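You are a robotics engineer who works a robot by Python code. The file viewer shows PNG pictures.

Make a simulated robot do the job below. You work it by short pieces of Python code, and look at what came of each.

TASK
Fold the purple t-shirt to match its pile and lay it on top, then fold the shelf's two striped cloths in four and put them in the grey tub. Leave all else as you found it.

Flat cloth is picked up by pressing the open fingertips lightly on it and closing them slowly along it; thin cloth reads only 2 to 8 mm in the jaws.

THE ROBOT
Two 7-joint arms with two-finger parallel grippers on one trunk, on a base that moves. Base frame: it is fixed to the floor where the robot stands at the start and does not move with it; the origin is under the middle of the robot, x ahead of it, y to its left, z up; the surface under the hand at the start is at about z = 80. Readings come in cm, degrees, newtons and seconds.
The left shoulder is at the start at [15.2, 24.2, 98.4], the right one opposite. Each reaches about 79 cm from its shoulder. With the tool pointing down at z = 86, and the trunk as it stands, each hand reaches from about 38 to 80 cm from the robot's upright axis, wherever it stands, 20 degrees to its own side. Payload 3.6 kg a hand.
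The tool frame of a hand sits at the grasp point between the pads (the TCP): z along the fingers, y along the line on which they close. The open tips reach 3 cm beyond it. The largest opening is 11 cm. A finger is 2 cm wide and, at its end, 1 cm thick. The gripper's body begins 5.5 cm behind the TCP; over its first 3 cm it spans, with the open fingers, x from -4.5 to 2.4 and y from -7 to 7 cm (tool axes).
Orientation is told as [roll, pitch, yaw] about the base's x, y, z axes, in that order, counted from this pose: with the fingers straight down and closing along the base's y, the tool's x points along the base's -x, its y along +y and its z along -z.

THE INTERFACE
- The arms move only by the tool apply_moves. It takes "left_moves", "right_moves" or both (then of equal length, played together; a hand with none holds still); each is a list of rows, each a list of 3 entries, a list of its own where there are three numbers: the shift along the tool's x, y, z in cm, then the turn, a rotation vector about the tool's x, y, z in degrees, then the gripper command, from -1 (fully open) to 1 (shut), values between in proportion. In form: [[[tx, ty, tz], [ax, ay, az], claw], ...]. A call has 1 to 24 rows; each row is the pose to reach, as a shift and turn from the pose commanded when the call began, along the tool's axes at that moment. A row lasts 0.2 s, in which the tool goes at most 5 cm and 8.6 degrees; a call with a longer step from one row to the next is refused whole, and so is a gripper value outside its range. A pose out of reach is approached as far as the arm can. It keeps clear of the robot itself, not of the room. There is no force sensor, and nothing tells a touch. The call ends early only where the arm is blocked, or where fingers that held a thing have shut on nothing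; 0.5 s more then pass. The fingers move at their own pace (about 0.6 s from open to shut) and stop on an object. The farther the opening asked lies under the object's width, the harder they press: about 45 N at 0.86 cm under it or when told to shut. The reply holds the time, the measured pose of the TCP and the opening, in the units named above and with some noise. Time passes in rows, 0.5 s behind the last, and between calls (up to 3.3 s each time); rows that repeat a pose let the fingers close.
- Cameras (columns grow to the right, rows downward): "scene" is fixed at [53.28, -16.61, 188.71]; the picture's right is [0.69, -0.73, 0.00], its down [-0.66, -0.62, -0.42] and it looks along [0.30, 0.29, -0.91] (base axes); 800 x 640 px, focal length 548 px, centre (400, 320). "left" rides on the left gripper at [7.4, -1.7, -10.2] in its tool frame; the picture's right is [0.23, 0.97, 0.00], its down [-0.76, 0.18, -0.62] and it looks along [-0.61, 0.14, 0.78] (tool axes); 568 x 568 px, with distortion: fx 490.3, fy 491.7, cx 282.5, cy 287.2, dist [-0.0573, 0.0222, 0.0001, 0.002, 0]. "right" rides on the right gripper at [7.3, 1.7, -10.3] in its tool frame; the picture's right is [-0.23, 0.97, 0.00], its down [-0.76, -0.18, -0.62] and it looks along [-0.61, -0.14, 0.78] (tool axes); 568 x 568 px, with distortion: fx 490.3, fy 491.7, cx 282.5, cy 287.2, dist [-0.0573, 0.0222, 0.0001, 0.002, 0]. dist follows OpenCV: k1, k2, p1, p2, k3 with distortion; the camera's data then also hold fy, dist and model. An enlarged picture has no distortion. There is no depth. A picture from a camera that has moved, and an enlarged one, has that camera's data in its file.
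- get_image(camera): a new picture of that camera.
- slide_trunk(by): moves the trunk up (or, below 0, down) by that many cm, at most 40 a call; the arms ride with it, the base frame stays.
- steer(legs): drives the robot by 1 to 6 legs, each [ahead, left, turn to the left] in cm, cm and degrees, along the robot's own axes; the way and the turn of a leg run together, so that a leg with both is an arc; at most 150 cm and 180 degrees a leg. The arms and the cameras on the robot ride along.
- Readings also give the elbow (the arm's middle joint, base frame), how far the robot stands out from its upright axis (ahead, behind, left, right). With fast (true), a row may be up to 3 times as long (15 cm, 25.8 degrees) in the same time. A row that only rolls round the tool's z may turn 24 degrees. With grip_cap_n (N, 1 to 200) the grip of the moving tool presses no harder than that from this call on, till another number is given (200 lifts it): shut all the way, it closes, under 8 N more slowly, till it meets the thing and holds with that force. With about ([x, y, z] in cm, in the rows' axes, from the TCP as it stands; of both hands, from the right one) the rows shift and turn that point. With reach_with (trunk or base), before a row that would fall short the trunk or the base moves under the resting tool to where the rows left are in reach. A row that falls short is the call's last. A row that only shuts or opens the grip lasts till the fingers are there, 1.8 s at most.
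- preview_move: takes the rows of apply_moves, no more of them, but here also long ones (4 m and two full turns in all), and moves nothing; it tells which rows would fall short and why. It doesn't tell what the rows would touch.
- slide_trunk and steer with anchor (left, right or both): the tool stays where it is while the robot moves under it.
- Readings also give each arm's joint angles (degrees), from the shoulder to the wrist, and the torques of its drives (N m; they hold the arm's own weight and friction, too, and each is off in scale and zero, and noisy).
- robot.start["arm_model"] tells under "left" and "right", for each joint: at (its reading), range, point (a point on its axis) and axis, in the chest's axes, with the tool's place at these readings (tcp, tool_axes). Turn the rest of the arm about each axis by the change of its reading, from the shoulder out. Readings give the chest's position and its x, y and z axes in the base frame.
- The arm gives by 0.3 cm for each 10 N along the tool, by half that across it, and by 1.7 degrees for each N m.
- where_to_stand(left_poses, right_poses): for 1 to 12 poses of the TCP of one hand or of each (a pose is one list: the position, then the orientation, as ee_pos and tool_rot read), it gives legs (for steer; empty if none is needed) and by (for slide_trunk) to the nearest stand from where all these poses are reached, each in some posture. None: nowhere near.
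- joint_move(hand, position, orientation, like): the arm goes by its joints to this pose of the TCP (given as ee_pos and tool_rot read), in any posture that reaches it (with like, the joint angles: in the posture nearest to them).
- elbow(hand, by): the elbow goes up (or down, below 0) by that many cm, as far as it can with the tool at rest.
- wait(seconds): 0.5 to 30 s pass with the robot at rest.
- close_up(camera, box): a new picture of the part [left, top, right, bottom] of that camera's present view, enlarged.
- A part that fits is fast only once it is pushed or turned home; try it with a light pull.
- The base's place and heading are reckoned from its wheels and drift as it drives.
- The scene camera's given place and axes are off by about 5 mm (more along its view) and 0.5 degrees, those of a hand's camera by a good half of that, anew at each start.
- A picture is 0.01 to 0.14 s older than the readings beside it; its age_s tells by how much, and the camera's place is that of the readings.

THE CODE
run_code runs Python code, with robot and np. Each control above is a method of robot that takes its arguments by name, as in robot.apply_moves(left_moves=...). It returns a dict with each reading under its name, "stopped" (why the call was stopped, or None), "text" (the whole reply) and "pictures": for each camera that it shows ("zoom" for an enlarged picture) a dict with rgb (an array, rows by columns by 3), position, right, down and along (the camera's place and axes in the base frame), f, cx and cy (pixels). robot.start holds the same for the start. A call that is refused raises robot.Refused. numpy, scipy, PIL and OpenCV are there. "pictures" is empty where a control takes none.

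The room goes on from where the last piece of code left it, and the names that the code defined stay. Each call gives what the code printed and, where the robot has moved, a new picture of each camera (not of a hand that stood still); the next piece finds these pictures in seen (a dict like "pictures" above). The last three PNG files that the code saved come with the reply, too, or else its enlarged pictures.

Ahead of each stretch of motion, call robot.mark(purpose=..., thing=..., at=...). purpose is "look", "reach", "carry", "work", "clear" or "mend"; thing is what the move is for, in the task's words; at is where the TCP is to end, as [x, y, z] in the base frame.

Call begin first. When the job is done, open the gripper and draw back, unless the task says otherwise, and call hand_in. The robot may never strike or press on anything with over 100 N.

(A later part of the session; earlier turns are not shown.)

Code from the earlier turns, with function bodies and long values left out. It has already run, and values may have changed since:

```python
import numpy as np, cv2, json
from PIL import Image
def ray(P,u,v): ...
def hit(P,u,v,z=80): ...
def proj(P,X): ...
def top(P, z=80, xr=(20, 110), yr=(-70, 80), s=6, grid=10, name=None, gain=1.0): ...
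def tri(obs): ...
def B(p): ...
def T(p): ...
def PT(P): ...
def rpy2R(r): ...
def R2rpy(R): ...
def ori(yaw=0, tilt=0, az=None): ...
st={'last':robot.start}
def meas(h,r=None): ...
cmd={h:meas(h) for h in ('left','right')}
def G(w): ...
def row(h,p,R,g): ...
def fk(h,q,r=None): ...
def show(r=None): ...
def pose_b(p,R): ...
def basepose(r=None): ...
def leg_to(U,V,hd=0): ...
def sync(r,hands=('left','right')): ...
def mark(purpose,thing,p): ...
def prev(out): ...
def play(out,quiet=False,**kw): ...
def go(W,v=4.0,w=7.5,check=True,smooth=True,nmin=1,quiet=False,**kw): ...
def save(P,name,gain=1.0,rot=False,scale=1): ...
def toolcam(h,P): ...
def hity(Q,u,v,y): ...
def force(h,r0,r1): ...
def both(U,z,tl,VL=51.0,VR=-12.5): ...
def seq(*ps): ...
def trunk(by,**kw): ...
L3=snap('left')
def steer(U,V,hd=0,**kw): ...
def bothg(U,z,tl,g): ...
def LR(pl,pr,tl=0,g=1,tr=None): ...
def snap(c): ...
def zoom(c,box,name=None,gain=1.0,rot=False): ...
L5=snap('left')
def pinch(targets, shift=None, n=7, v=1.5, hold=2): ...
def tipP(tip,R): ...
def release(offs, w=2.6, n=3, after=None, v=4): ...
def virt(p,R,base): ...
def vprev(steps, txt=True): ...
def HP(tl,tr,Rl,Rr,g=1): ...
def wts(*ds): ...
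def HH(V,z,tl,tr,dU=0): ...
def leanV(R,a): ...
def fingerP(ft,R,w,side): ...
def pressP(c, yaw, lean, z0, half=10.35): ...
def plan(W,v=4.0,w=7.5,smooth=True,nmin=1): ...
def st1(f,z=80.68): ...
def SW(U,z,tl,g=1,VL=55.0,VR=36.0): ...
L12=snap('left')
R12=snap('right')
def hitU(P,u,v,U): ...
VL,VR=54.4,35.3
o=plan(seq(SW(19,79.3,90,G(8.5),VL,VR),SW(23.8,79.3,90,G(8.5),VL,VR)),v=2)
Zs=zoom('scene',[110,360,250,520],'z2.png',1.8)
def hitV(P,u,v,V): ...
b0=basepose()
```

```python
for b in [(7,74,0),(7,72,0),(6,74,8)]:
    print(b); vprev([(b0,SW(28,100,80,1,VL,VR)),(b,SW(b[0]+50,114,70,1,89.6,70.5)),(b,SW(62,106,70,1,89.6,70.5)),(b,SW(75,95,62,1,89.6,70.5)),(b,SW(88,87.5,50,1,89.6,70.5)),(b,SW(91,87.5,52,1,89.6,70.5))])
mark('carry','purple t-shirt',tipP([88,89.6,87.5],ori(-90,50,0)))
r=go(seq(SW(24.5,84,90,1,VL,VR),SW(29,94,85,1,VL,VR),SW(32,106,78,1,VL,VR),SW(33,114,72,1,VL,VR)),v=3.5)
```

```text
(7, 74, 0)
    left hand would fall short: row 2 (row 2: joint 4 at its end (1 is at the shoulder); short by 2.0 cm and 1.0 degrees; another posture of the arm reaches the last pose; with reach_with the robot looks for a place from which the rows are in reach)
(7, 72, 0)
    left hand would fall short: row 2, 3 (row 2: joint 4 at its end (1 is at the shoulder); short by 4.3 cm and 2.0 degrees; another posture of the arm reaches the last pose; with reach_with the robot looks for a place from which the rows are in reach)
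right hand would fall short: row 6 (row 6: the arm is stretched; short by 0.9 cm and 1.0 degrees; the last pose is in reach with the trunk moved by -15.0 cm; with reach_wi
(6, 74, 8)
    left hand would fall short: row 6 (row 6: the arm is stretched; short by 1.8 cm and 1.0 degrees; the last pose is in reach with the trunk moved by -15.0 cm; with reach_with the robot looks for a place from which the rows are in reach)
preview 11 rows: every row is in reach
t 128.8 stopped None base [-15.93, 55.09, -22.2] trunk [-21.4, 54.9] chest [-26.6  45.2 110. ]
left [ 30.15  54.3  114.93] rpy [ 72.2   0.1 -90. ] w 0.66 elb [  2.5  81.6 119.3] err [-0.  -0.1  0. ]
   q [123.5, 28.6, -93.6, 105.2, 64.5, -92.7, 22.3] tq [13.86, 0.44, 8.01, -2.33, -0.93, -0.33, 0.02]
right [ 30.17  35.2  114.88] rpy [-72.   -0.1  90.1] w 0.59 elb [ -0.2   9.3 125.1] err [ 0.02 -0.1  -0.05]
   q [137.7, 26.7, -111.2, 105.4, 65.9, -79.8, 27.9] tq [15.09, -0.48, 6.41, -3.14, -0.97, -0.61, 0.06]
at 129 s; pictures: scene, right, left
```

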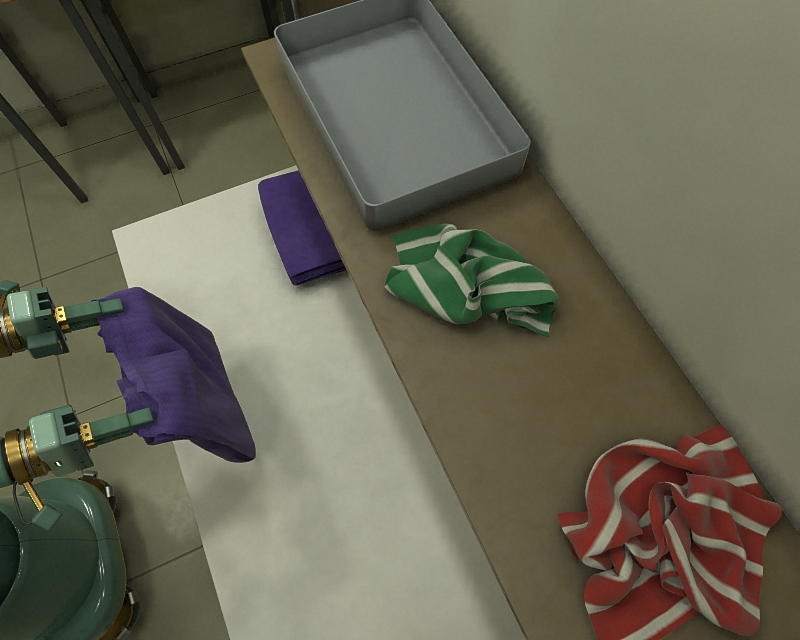

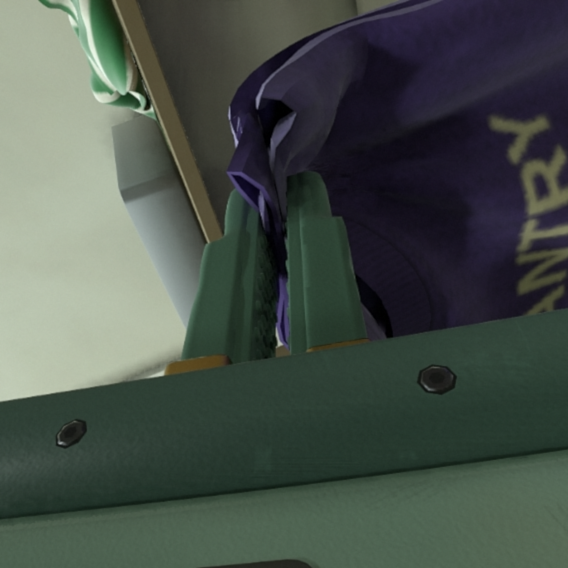

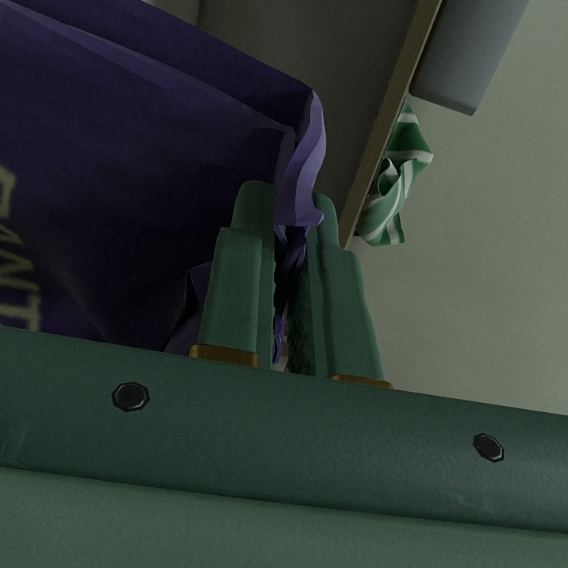

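```python
S13=snap('scene')
for z in (15,30): print(z,[(hit(S13,u,v,z)[:2]-b0[:2]).round(1).tolist() for u,v in [(127,580),(115,520),(95,485),(60,477),(117,497),(136,610)]])
for V in (72,76,80,84):
  for U in (84,88):
    print(V,U,end=' '); wts({'left':(np.array([U-8,V+58,110]),ori(30,85)),'right':(np.array([U-8,V-58,110]),ori(-30,85))})
for b,tl in [((7,75,0),55),((7,75,0),45)]:
    print(b); vprev([(b,SW(b[0]+47,114,tl,1,89.6,70.5)),(b,SW(62,105,62,1,89.6,70.5)),(b,SW(75,95,60,1,89.6,70.5)),(b,SW(88,87.5,50,1,89.6,70.5)),(b,SW(91,87.5,52,1,89.6,70.5))])
```

```text
15 [[19.0, -10.1], [19.4, 7.5], [16.0, 20.1], [6.7, 27.0], [21.4, 13.8], [19.5, -18.8]]
30 [[25.2, -12.8], [25.6, 3.3], [22.5, 14.9], [14.0, 21.2], [27.4, 9.1], [25.7, -20.6]]
72 84 stand [17.2 67.4 -0.2] by 10.0
72 88 stand [17.2 67.4 -0.2] by 10.0
76 84 stand [17.2 67.4 -0.2] by 10.0
76 88 stand [ 17.2  67.4 -15.2] by 10.0
80 84 stand [ 17.2  67.4 -15.2] by 10.0
80 88 stand [ 17.2  67.4 -15.2] by 10.0
84 84 stand [ 17.2  67.4 -15.2] by 10.0
84 88 stand [ 17.2  67.4 -15.2] by 10.0
(7, 75, 0)
    every row is in reach
(7, 75, 0)
    every row is in reach
at 130 s; pictures: scene
```

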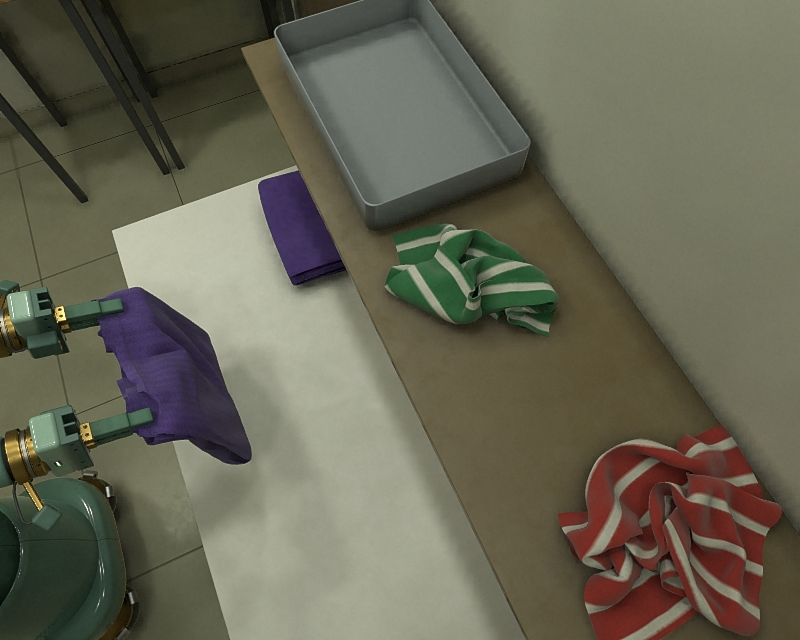

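```python
bP=(6.5,73.5,0.5)
d=SW(53,114.5,58,1,89.0,69.9)
W={h:[(*virt(d[h][0],d[h][1],bP),1)] for h in d}
r=go(W,v=3,quiet=True)
l1=[float(x) for x in leg_to(-4,73.5,0.5)]
r=robot.steer(legs=[l1,[10.3,0,0]]); sync(r); show(); print(basepose())
Zs=zoom('scene',[130,120,390,340],'z2.png',1.6)
```

```text
preview 8 rows: every row is in reach
t 138.8 stopped None base [33.83, 65.49, -21.9] trunk [-21.5, 54.9] chest [ 15.2  73.5 110.1]
left [ 50.39  88.53 116.19] rpy [ 58.1   0.1 -90.4] w 0.66 elb [ 34.5 117.6 126.4] err [0. 0. 0.]
   q [147.3, 44.8, -89.7, 141.3, 112.1, -111.5, 42.2] tq [7.73, -1.9, 5.26, -4.59, -0.84, -0.5, 0.05]
right [ 50.35  69.45 116.17] rpy [-58.1   0.   89.7] w 0.55 elb [ 36.7  41.5 132.8] err [0. 0. 0.]
   q [153.8, 19.8, -95.4, 128.9, 113.7, -107.7, 54.2] tq [9.29, 0.74, 3.9, -4.13, -0.86, -0.75, 0.07]
(np.float64(6.833643997186341), np.float64(73.3942116908392), np.float64(0.10000000000000142))
at 140 s; pictures: scene, right, left, z2.png
```

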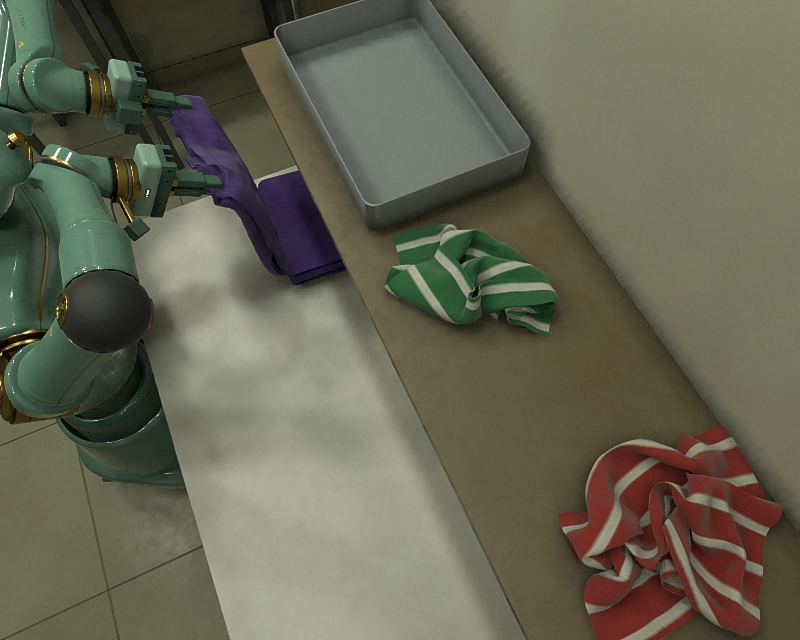

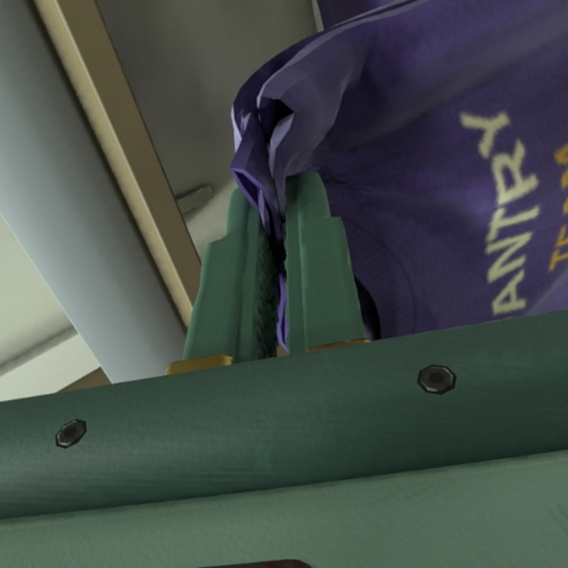

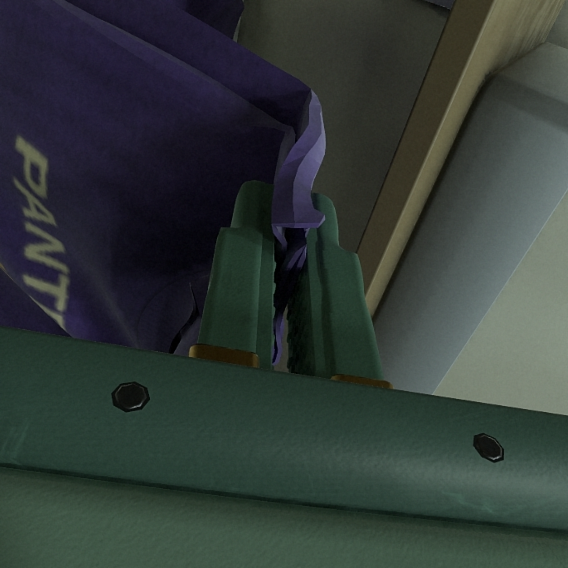

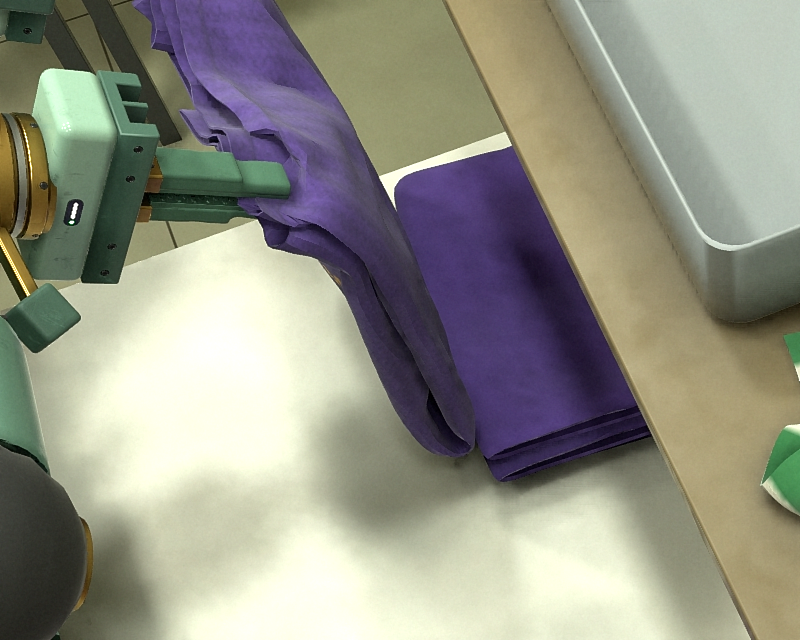

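```python
p,R=meas('right'); up=R[:,1]*np.sign(R[2,1]); c=p+3*R[:,2]+0.95*R[:,0]+0.3*up
off=hit(Zs,290,196,c[2])-c; print('corner',c.round(2),'offset scene-odom',off.round(2))
print([hit(Zs,u,v,z).round(1) for u,v,z in [(486,459,84.4),(398,183,84.4),(511,148,84.4),(636,408,84.4),(462,456,85)]])
```

```text
corner [ 53.05  68.48 114.84] offset scene-odom [-0.19  1.31  0.  ]
[array([57.9, 67.2, 84.4]), array([60.1, 94.3, 84.4]), array([69.7, 93.8, 84.4]), array([69.7, 66.6, 84.4]), array([56.4, 67.8, 85. ])]
at 140 s; pictures: none, as the robot has not moved
```

```python
VL,VR=88.4,69.3
r=go(seq(SW(57,113,62,1,VL,VR),SW(63,107,64,1,VL,VR),SW(70.5,100,64,1,VL,VR),SW(78,93.8,60,1,VL,VR),SW(85,89.3,54,1,VL,VR)),v=2.8)
Zs=zoom('scene',[215,150,385,310],'z2.png',1.8)
top(Zs,z=86,xr=(48,72),yr=(60,100),s=20,grid=2,name='t1.png',gain=1.8)
```

```text
preview 15 rows: every row is in reach
t 147.6 stopped None base [33.83, 65.49, -21.9] trunk [-21.5, 54.9] chest [ 15.3  73.4 110.1]
left [82.77 88.34 90.94] rpy [ 54.1   0.2 -90. ] w 0.66 elb [ 46.8 107.6 109. ] err [ 0.19 -0.06 -0.12]
   q [103.8, 23.5, -104.9, 73.3, 55.3, -57.2, 1.8] tq [17.51, 0.0, 7.19, -0.98, -0.45, -0.07, 0.07]
right [82.57 69.31 91.07] rpy [-54.   -0.1  90. ] w 0.55 elb [ 48.5  48.6 110.3] err [-0.    0.01  0.01]
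   q [106.9, 6.2, -112.0, 62.6, 61.7, -59.2, 9.6] tq [18.63, -0.31, 5.43, -1.62, -0.54, -0.31, 0.09]
at 148 s; pictures: scene, right, left, z2.png, t1.png
```

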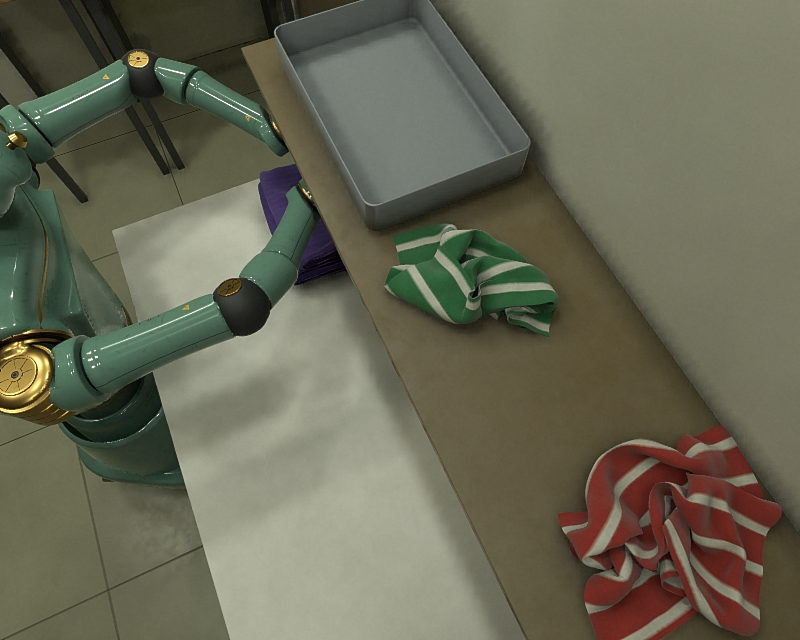

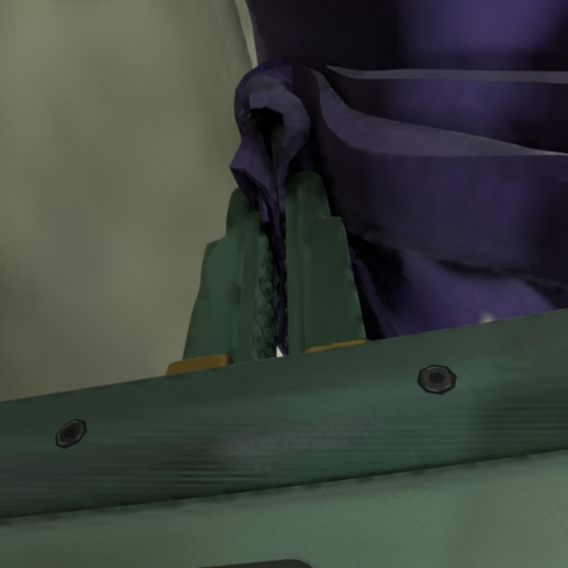

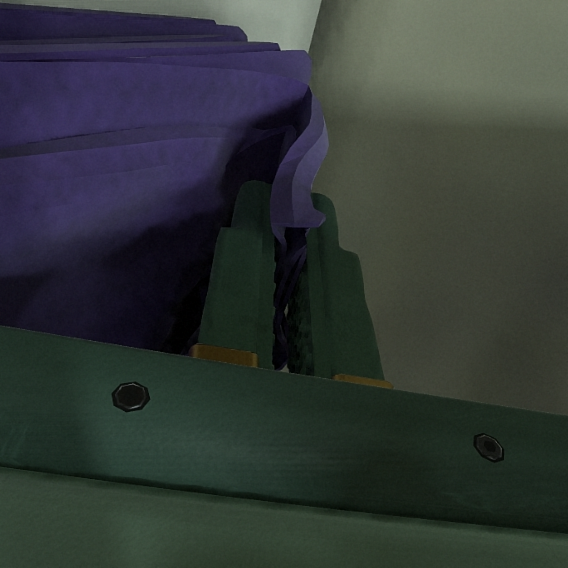

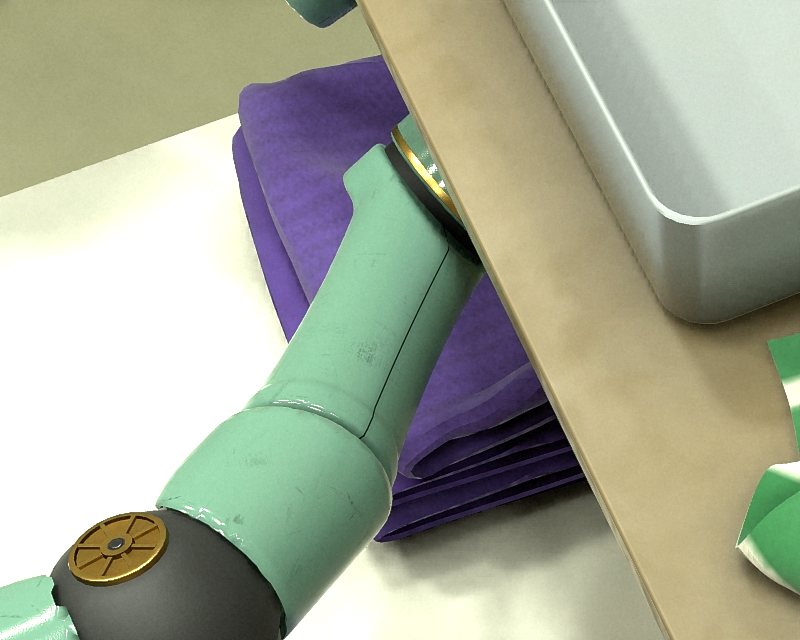

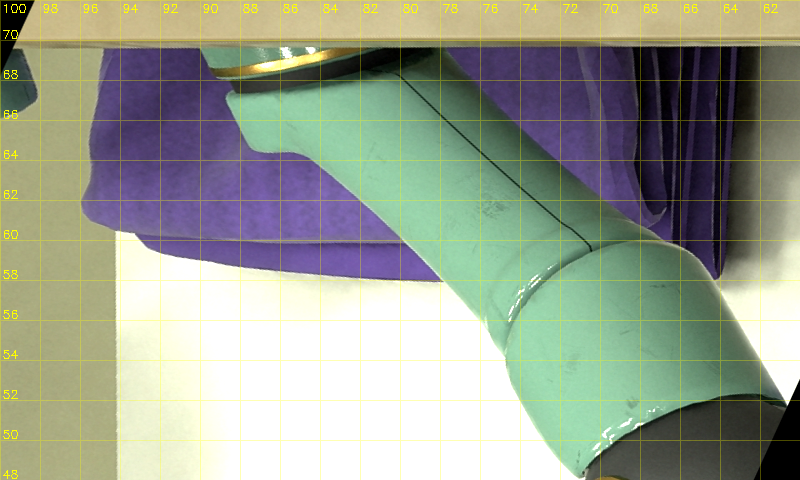

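```python
def lowF(U,z,tl,w):
    d={}
    for h,V,yw in (('left',VL,-90),('right',VR,90)):
        R=ori(yw,tl,0); up=R[:,1]*np.sign(R[2,1])
        d[h]=(np.array([U,V,z])+up*w/2-3*R[:,2],R,1.0 if w<0.7 else G(w))
    return d
rows=[lowF(86.2,88.3,51,0.6),lowF(87.5,87.8,48,0.6),lowF(88,87.6,47,0.6),lowF(88,87.6,47,0.6),lowF(88,87.7,48,1.8),lowF(88,87.8,50,3.0),lowF(88.2,87.9,52,3.0),lowF(89.2,88.2,56,3.0),lowF(90.3,88.6,60,3.0),lowF(91.3,89.0,64,3.0),lowF(92.3,89.4,68,3.0),lowF(93,90.5,70,3.0),lowF(92.5,93,70,3.0),lowF(89,94.5,66,3.0),lowF(85,95,62,3.0)]
o=seq(*rows)
if prev(o): play(o)
```

```text
preview 15 rows: every row is in reach
t 156.4 stopped None base [33.83, 65.49, -21.9] trunk [-21.5, 54.9] chest [ 15.3  73.4 110.2]
left [83.22 88.44 97.67] rpy [ 62.1  -0.1 -89.9] w 2.97 elb [ 46.3 108.8 111.4] err [ 0.16  0.04 -0.06]
   q [108.3, 25.9, -103.5, 78.3, 50.2, -59.7, 6.5] tq [17.26, -0.32, 7.69, -1.64, -0.54, -0.03, 0.01]
right [83.12 69.22 97.69] rpy [-62.2  -0.1  90. ] w 2.97 elb [ 48.2  47.9 114.1] err [ 0.07 -0.08 -0.04]
   q [113.9, 7.5, -114.6, 67.8, 57.6, -60.7, 16.8] tq [18.18, -0.71, 5.93, -2.52, -0.64, -0.29, 0.02]
at 156 s; pictures: scene, right, left
```

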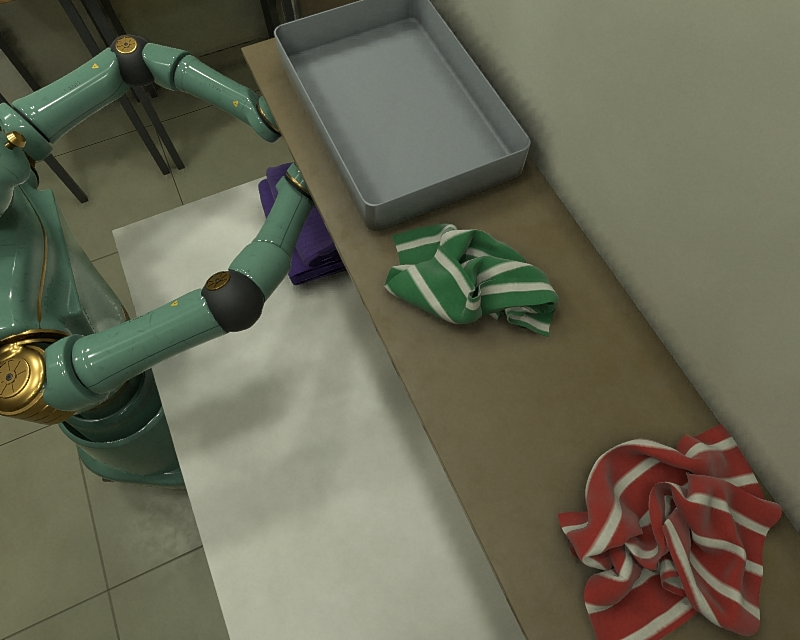

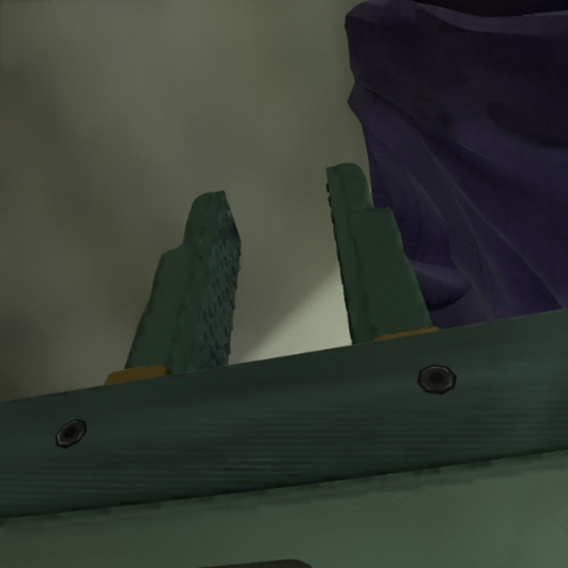

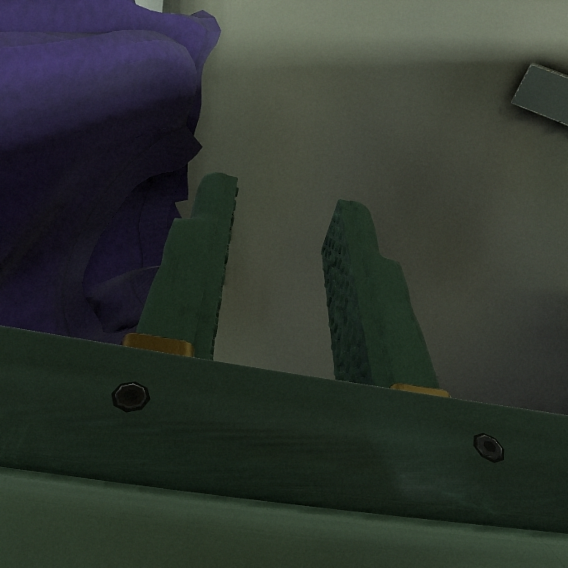

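```python
mark('clear','purple t-shirt',[55,92,102])
r=go(seq(SW(72,96.5,58,G(5),89,67),SW(57,99,45,G(8),92,62)),v=4)
L14=snap('left'); R14=snap('right'); S14=snap('scene')
save(L14,'z1.png',2.2); Zs=zoom('scene',[215,150,385,310],'z2.png',1.8)
a=top(L14,z=86.5,xr=(54,98),yr=(60,100),s=14,grid=2,gain=2.5); b=top(R14,z=86.5,xr=(54,98),yr=(60,100),s=14,grid=2,gain=1.6)
Image.fromarray(np.hstack([a,b])).save('t1.png')
```

```text
preview 8 rows: every row is in reach
t 158.5 stopped None base [33.82, 65.49, -21.9] trunk [-21.5, 54.9] chest [ 15.2  73.4 110.2]
left [ 54.99  91.95 100.98] rpy [ 45.1   0.1 -89.9] w 8.01 elb [ 37.2 120.4 117.3] err [ 0.11 -0.05 -0.14]
   q [125.6, 51.7, -102.0, 141.2, 88.2, -100.2, 33.8] tq [10.15, -1.88, 6.33, -2.13, -0.55, -0.38, 0.08]
right [ 54.91  61.99 101.09] rpy [-45.2  -0.1  90. ] w 7.99 elb [ 40.6  34.8 124.7] err [ 0.03 -0.01 -0.03]
   q [138.5, 32.3, -113.7, 136.5, 89.7, -92.2, 46.8] tq [11.74, -1.87, 5.36, -2.43, -0.6, -0.59, 0.04]
at 158 s; pictures: scene, right, left, z1.png, z2.png, t1.png
```

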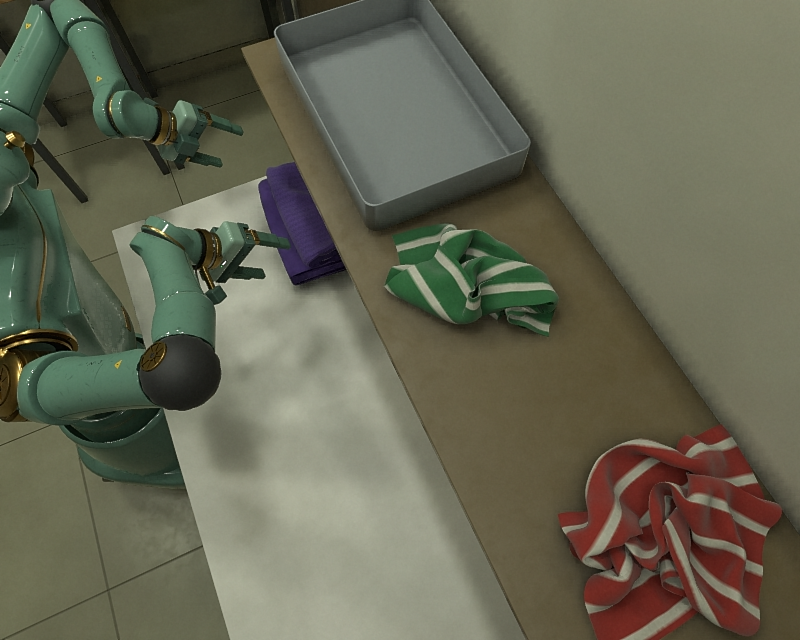

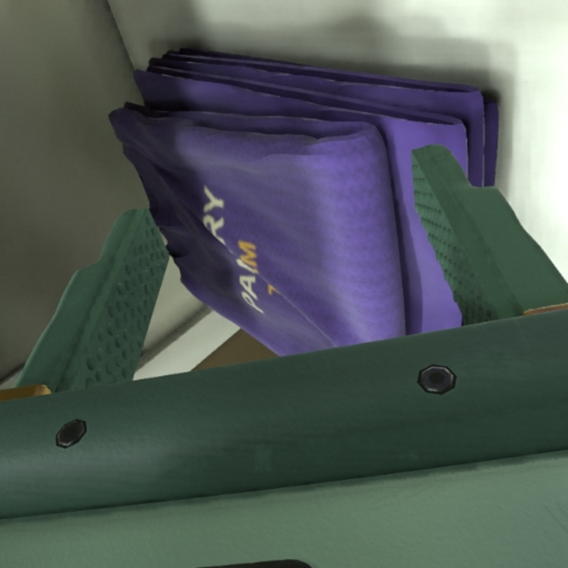

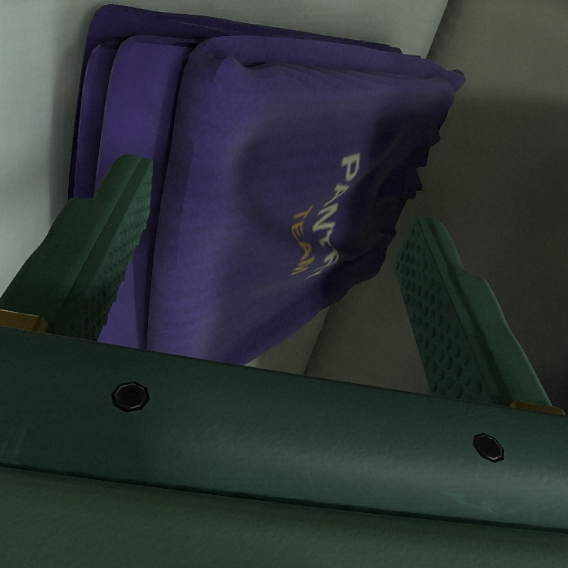

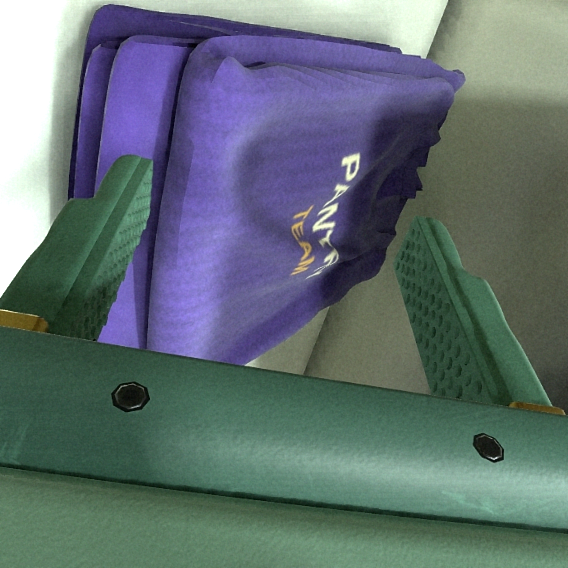

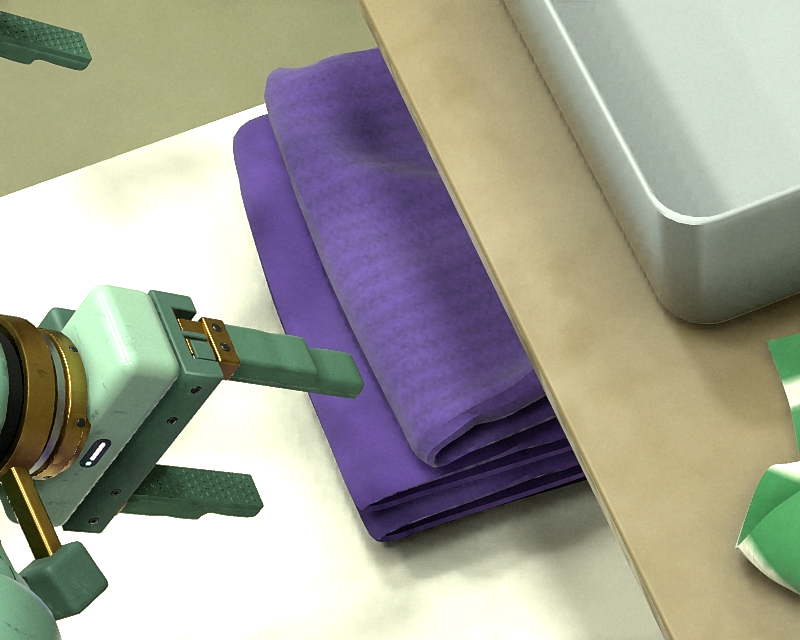

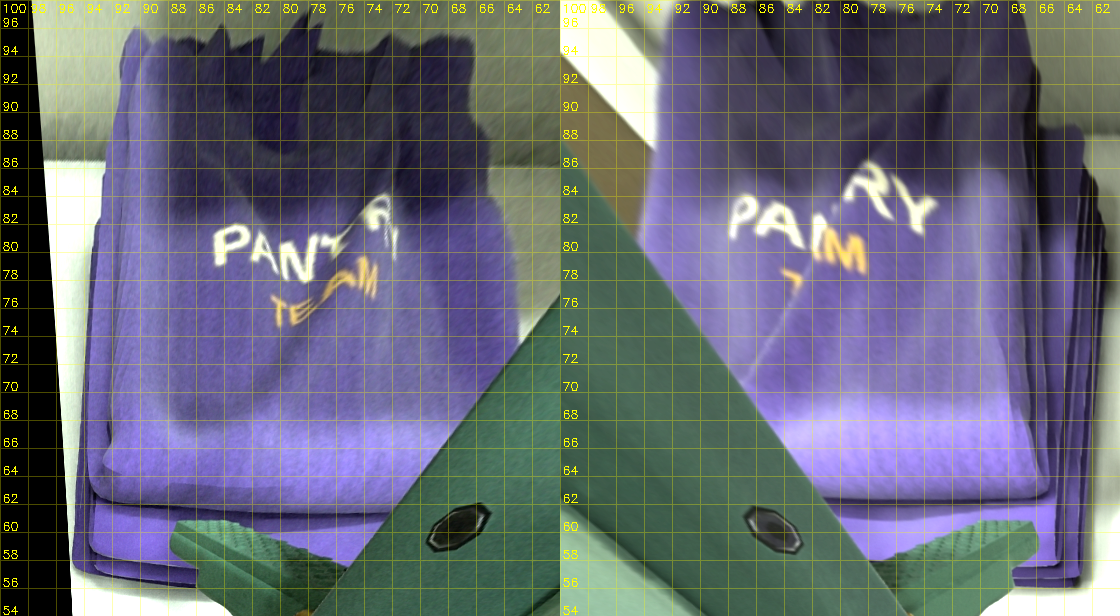

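```python
Zl=zoom('left',[140,20,480,380],'z1.png',2.6); Zr=zoom('right',[90,40,450,370],'z2.png',1.6)
# dense stereo by plane sweep
def sweep(A,Bp,xr,yr,zs,s=6,win=9):
    best=None; out=[]
    for z in zs:
        a=top(A,z,xr,yr,s,0).astype(np.float32); b=top(Bp,z,xr,yr,s,0).astype(np.float32)
        a=np.log(a.sum(2)+10); b=np.log(b.sum(2)+10)
        bl=lambda x: cv2.GaussianBlur(x,(0,0),win/2)
        a=a-bl(a); b=b-bl(b)
        out.append(bl(a*b)/np.sqrt(bl(a*a)*bl(b*b)+1e-9))
    out=np.array(out); return np.array(zs)[out.argmax(0)],out.max(0)
for n,(l,r_) in dict(P=((350,160),(246,305)),T=((305,211),(272,290)),M=((300,272),(246,247)),R=((330,255),(213,222))).items(): print(n,tri([(L14,*l),(R14,*r_)]))
print('nearR',tri([(R14,378,126),(Zs,432,462)]),'nearL',tri([(L14,232,58),(Zs,272,72)]))
print('pile nearR',tri([(R14,466,122),(Zs,362,510)]),'pile nearL',tri([(L14,122,42),(Zs,238,130)]))
for z in (85,86,87): print(z,[hit(L14,u,v,z)[:2].round(1).tolist() for u,v in [(465,78),(452,88),(440,140),(422,188),(382,262)]],[hit(R14,u,v,z)[:2].round(1).tolist() for u,v in [(109,116),(122,150),(182,285),(135,72)]])
```

```text
P (array([79.63529962, 84.68337502, 87.89245543]), [0.8485522903528724, 0.84855229035289])
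T (array([75.12024066, 81.07318662, 87.76357966]), [0.4882682252503069, 0.4882682252502772])
M (array([75.2459416 , 75.66232145, 88.89783546]), [0.4287658504541458, 0.4287658504541391])
R (array([80.52316648, 75.1200864 , 88.10391335]), [0.44113654303408456, 0.4411365430340812])
nearR (array([62.29749126, 65.48757499, 87.64048344]), [0.7788383528183809, 0.7788383528184004]) nearL (array([63.03380631, 93.4781255 , 89.06179171]), [0.024880942197957875, 0.024880942197968152])
pile nearR (array([57.93412923, 65.16585706, 86.45529872]), [0.6480397152333218, 0.6480397152333244]) pile nearL (array([59.78271349, 93.18319153, 85.4624343 ]), [0.39827201814923086, 0.3982720181492305])
85 [[99.5, 89.9], [97.4, 89.0], [100.0, 82.9], [100.9, 76.5], [98.7, 65.9]] [[101.8, 68.5], [102.5, 72.8], [102.8, 94.0], [91.4, 63.4]]
86 [[97.1, 90.4], [95.1, 89.5], [97.6, 83.7], [98.5, 77.6], [96.3, 67.5]] [[99.3, 67.9], [99.9, 72.0], [100.3, 92.2], [89.4, 63.0]]
87 [[94.7, 90.8], [92.8, 89.9], [95.2, 84.4], [96.0, 78.6], [94.0, 69.0]] [[96.8, 67.3], [97.4, 71.2], [97.7, 90.5], [87.3, 62.6]]
at 158 s; pictures: z1.png, z2.png
```

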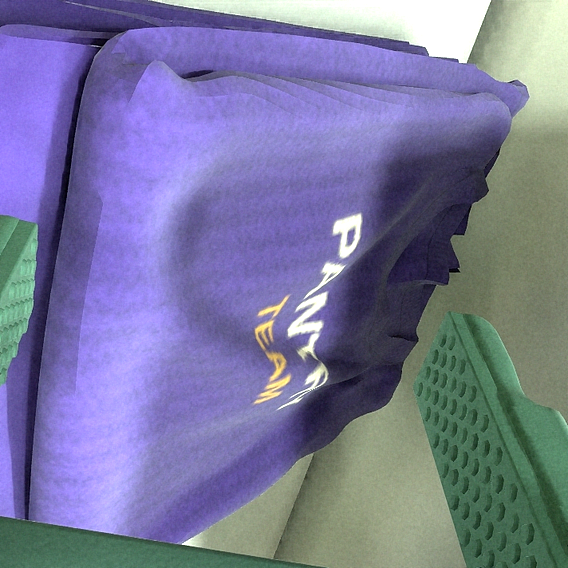

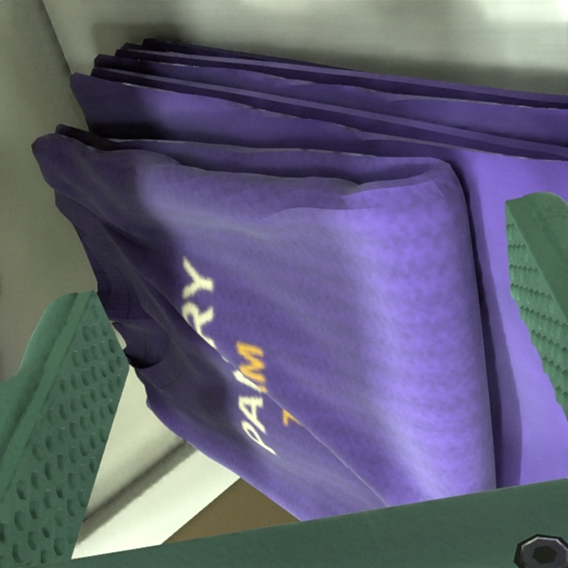

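```python
VL,VR=88.5,70.5
def edgeP(U,z,tl=38):
    # lowest tip edge (outer edge of the lower finger) at U,z
    d={}
    for h,V,yw in (('left',VL,-90),('right',VR,90)):
        R=ori(yw,tl,0); up=R[:,1]*np.sign(R[2,1])
        d[h]=(np.array([U,V,z])+up*1.0-3*R[:,2],R,G(0.3))
    return d
mark('reach','purple t-shirt',edgeP(67,86)['left'][0])
r0=go(seq(edgeP(66.5,91),edgeP(67,88.3)),quiet=True)
for z in (86.3,85.9,85.6,85.3):
    r=go(seq(edgeP(67,z)),v=1,check=False,quiet=True)
    e={h:meas(h)[0][2]-cmd[h][0][2] for h in cmd}
    print(z,{h:round(e[h],2) for h in e},force('left',r0,r),force('right',r0,r))
    if max(e.values())>0.15: break
```

```text
preview 6 rows: every row is in reach
86.3 {'left': np.float64(0.3), 'right': np.float64(0.5)} (array([0. , 0.6, 8.6]), 8.5) (array([ 0.3, -2.1, 11.2]), 11.0)
at 161 s; pictures: scene, right, left
```

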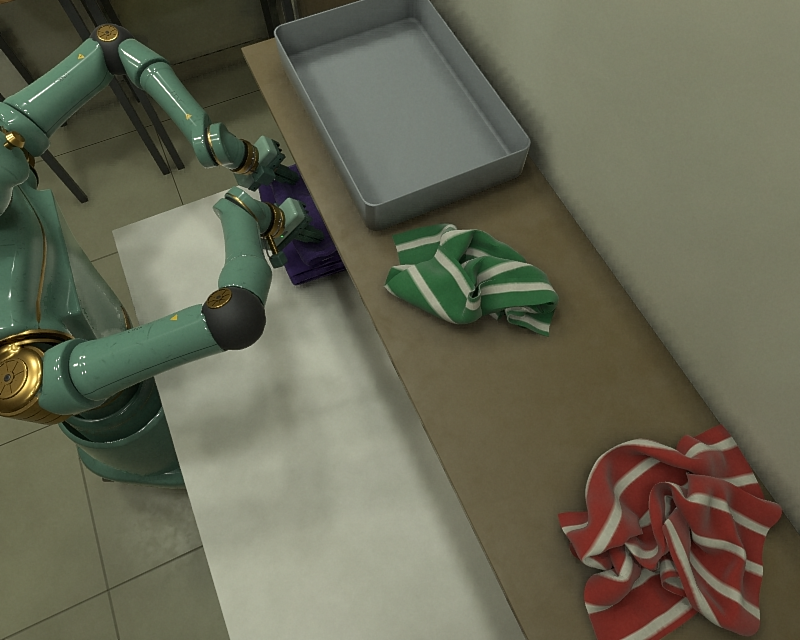

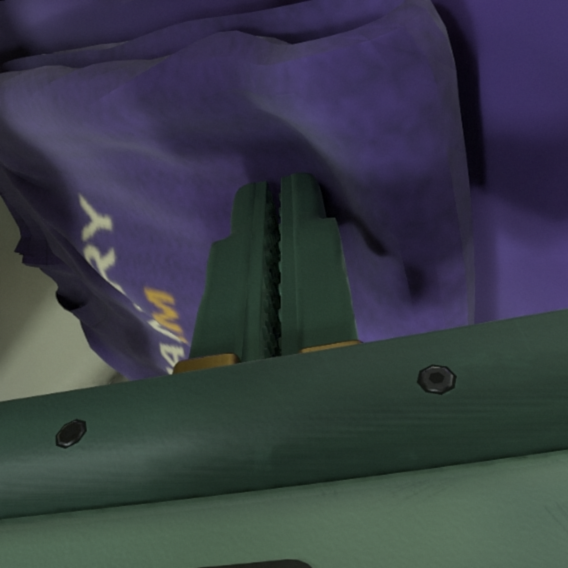

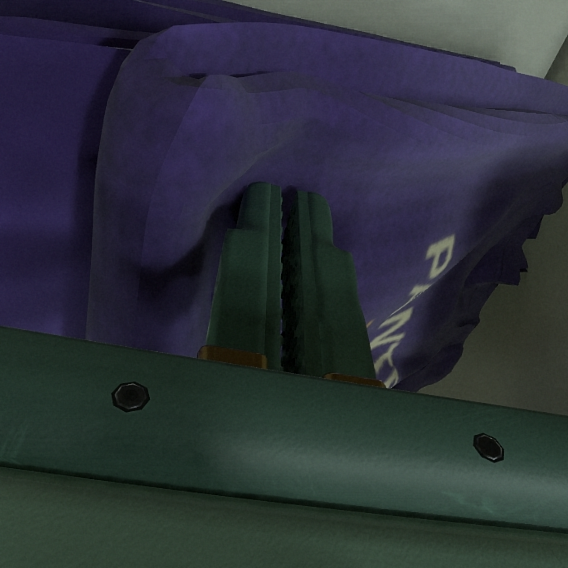

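```python
pl,pr=cmd['left'][0].copy(),cmd['right'][0].copy()
mark('work','purple t-shirt',pl+[-3,0,0])
r=go({'left':[(pl+[-0.3,0,0.15],),(pl+[-3.0,0,0.15],)],'right':[(pr+[-0.3,0,0.32],),(pr+[-3.2,0,0.32],)]},v=0.8,quiet=True)
mark('clear','purple t-shirt',[55,92,101])
r=go({'left':[(pl+[-3.2,0,4],),SW(55,99,45,G(8),92,62)['left']],'right':[(pr+[-3.4,0,4],),SW(55,99,45,G(8),92,62)['right']]})
L14=snap('left'); R14=snap('right'); S14=snap('scene')
Zs=zoom('scene',[215,150,385,310],'z2.png',1.8)
a=top(L14,z=87,xr=(54,98),yr=(60,100),s=14,grid=2,gain=2.5); b=top(R14,z=87,xr=(54,98),yr=(60,100),s=14,grid=2,gain=1.6)
Image.fromarray(np.hstack([a,b])).save('t1.png')
```

```text
preview 5 rows: every row is in reach
preview 6 rows: left hand would fall short: row 6 (row 6: joint 4 at its end (1 is at the shoulder); short by 0.6 cm and 0.0 degrees; the last pose is in reach with the trunk moved by 5.0 cm; with reach_with the robot looks for a place from which the rows are in reach)
Traceback (most recent call last):
  File "code61", line 6, in <module>
    r=go({'left':[(pl+[-3.2,0,4],),SW(55,99,45,G(8),92,62)['left']],'right':[(pr+[-3.4,0,4],),SW(55,99,45,G(8),92,62)['right']]})
  File "code7", line 46, in go
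    if check and not prev(out): raise RuntimeError('preview failed')
                                ^^^^^^^^^^^^^^^^^^^^^^^^^^^^^^^^^^^^
RuntimeError: preview failed
at 163 s; pictures: scene, right, left
```

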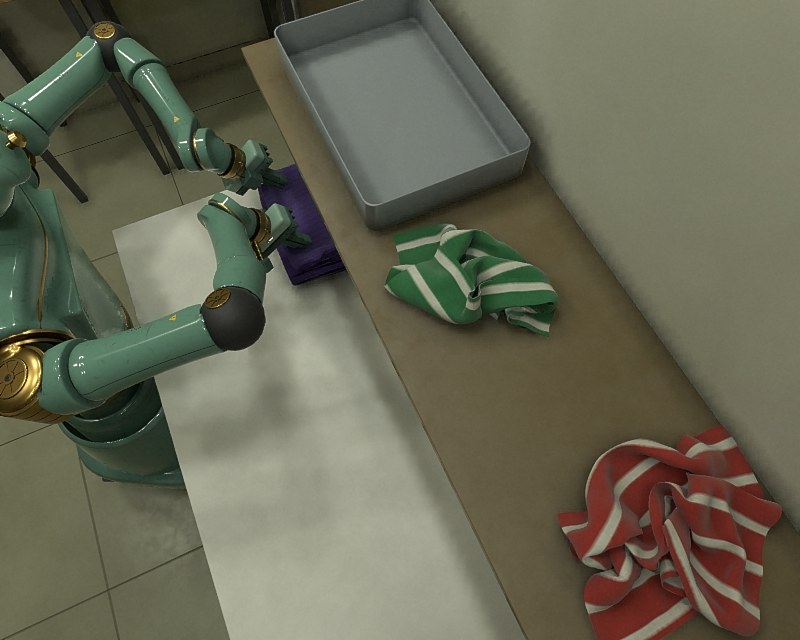

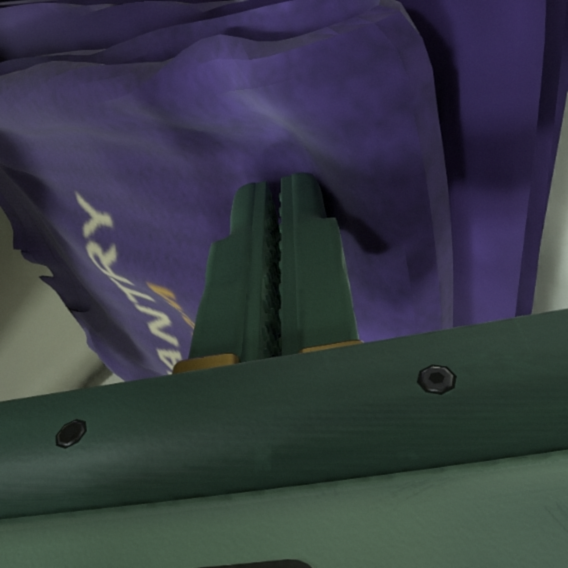

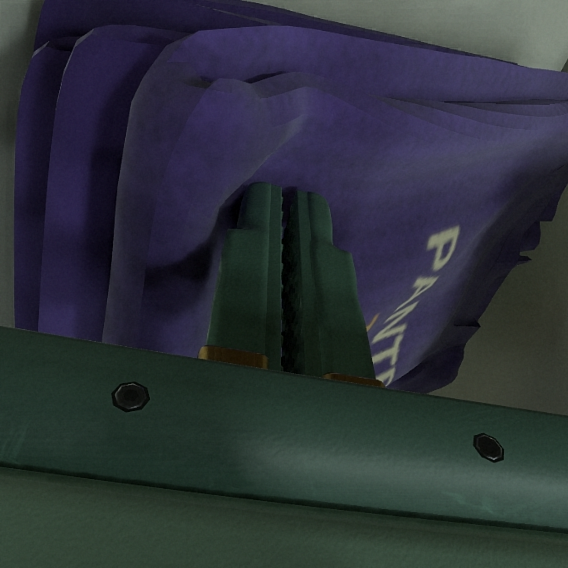

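```python
r=go({'left':[(pl+[-3.2,0,4],),SW(58,99,45,G(8),92,62)['left']],'right':[(pr+[-3.4,0,4],),SW(58,99,45,G(8),92,62)['right']]})
L14=snap('left'); R14=snap('right'); S14=snap('scene')
Zs=zoom('scene',[215,150,385,310],'z2.png',1.8)
a=top(L14,z=87.5,xr=(54,98),yr=(60,100),s=14,grid=2,gain=2.5); b=top(R14,z=87.5,xr=(54,98),yr=(60,100),s=14,grid=2,gain=1.6)
Image.fromarray(np.hstack([a,b])).save('t1.png')
```

```text
preview 5 rows: every row is in reach
t 168.8 stopped None base [33.83, 65.49, -21.9] trunk [-21.5, 54.9] chest [ 15.2  73.4 110.1]
left [ 55.93  91.91 101.02] rpy [ 44.8   0.2 -90.1] w 7.99 elb [ 37.4 120.2 117.1] err [ 0.05 -0.09 -0.1 ]
   q [125.2, 51.4, -101.7, 139.1, 88.0, -99.0, 31.6] tq [10.05, -1.99, 6.7, -1.82, -0.62, -0.26, 0.04]
right [ 55.88  62.01 101.13] rpy [-45.    0.   89.9] w 7.94 elb [ 40.7  34.8 124.4] err [0.   0.01 0.01]
   q [137.8, 32.5, -113.5, 134.4, 89.5, -91.3, 44.4] tq [11.33, -1.95, 5.22, -2.23, -0.67, -0.55, 0.05]
at 169 s; pictures: scene, right, left, z2.png, t1.png
```

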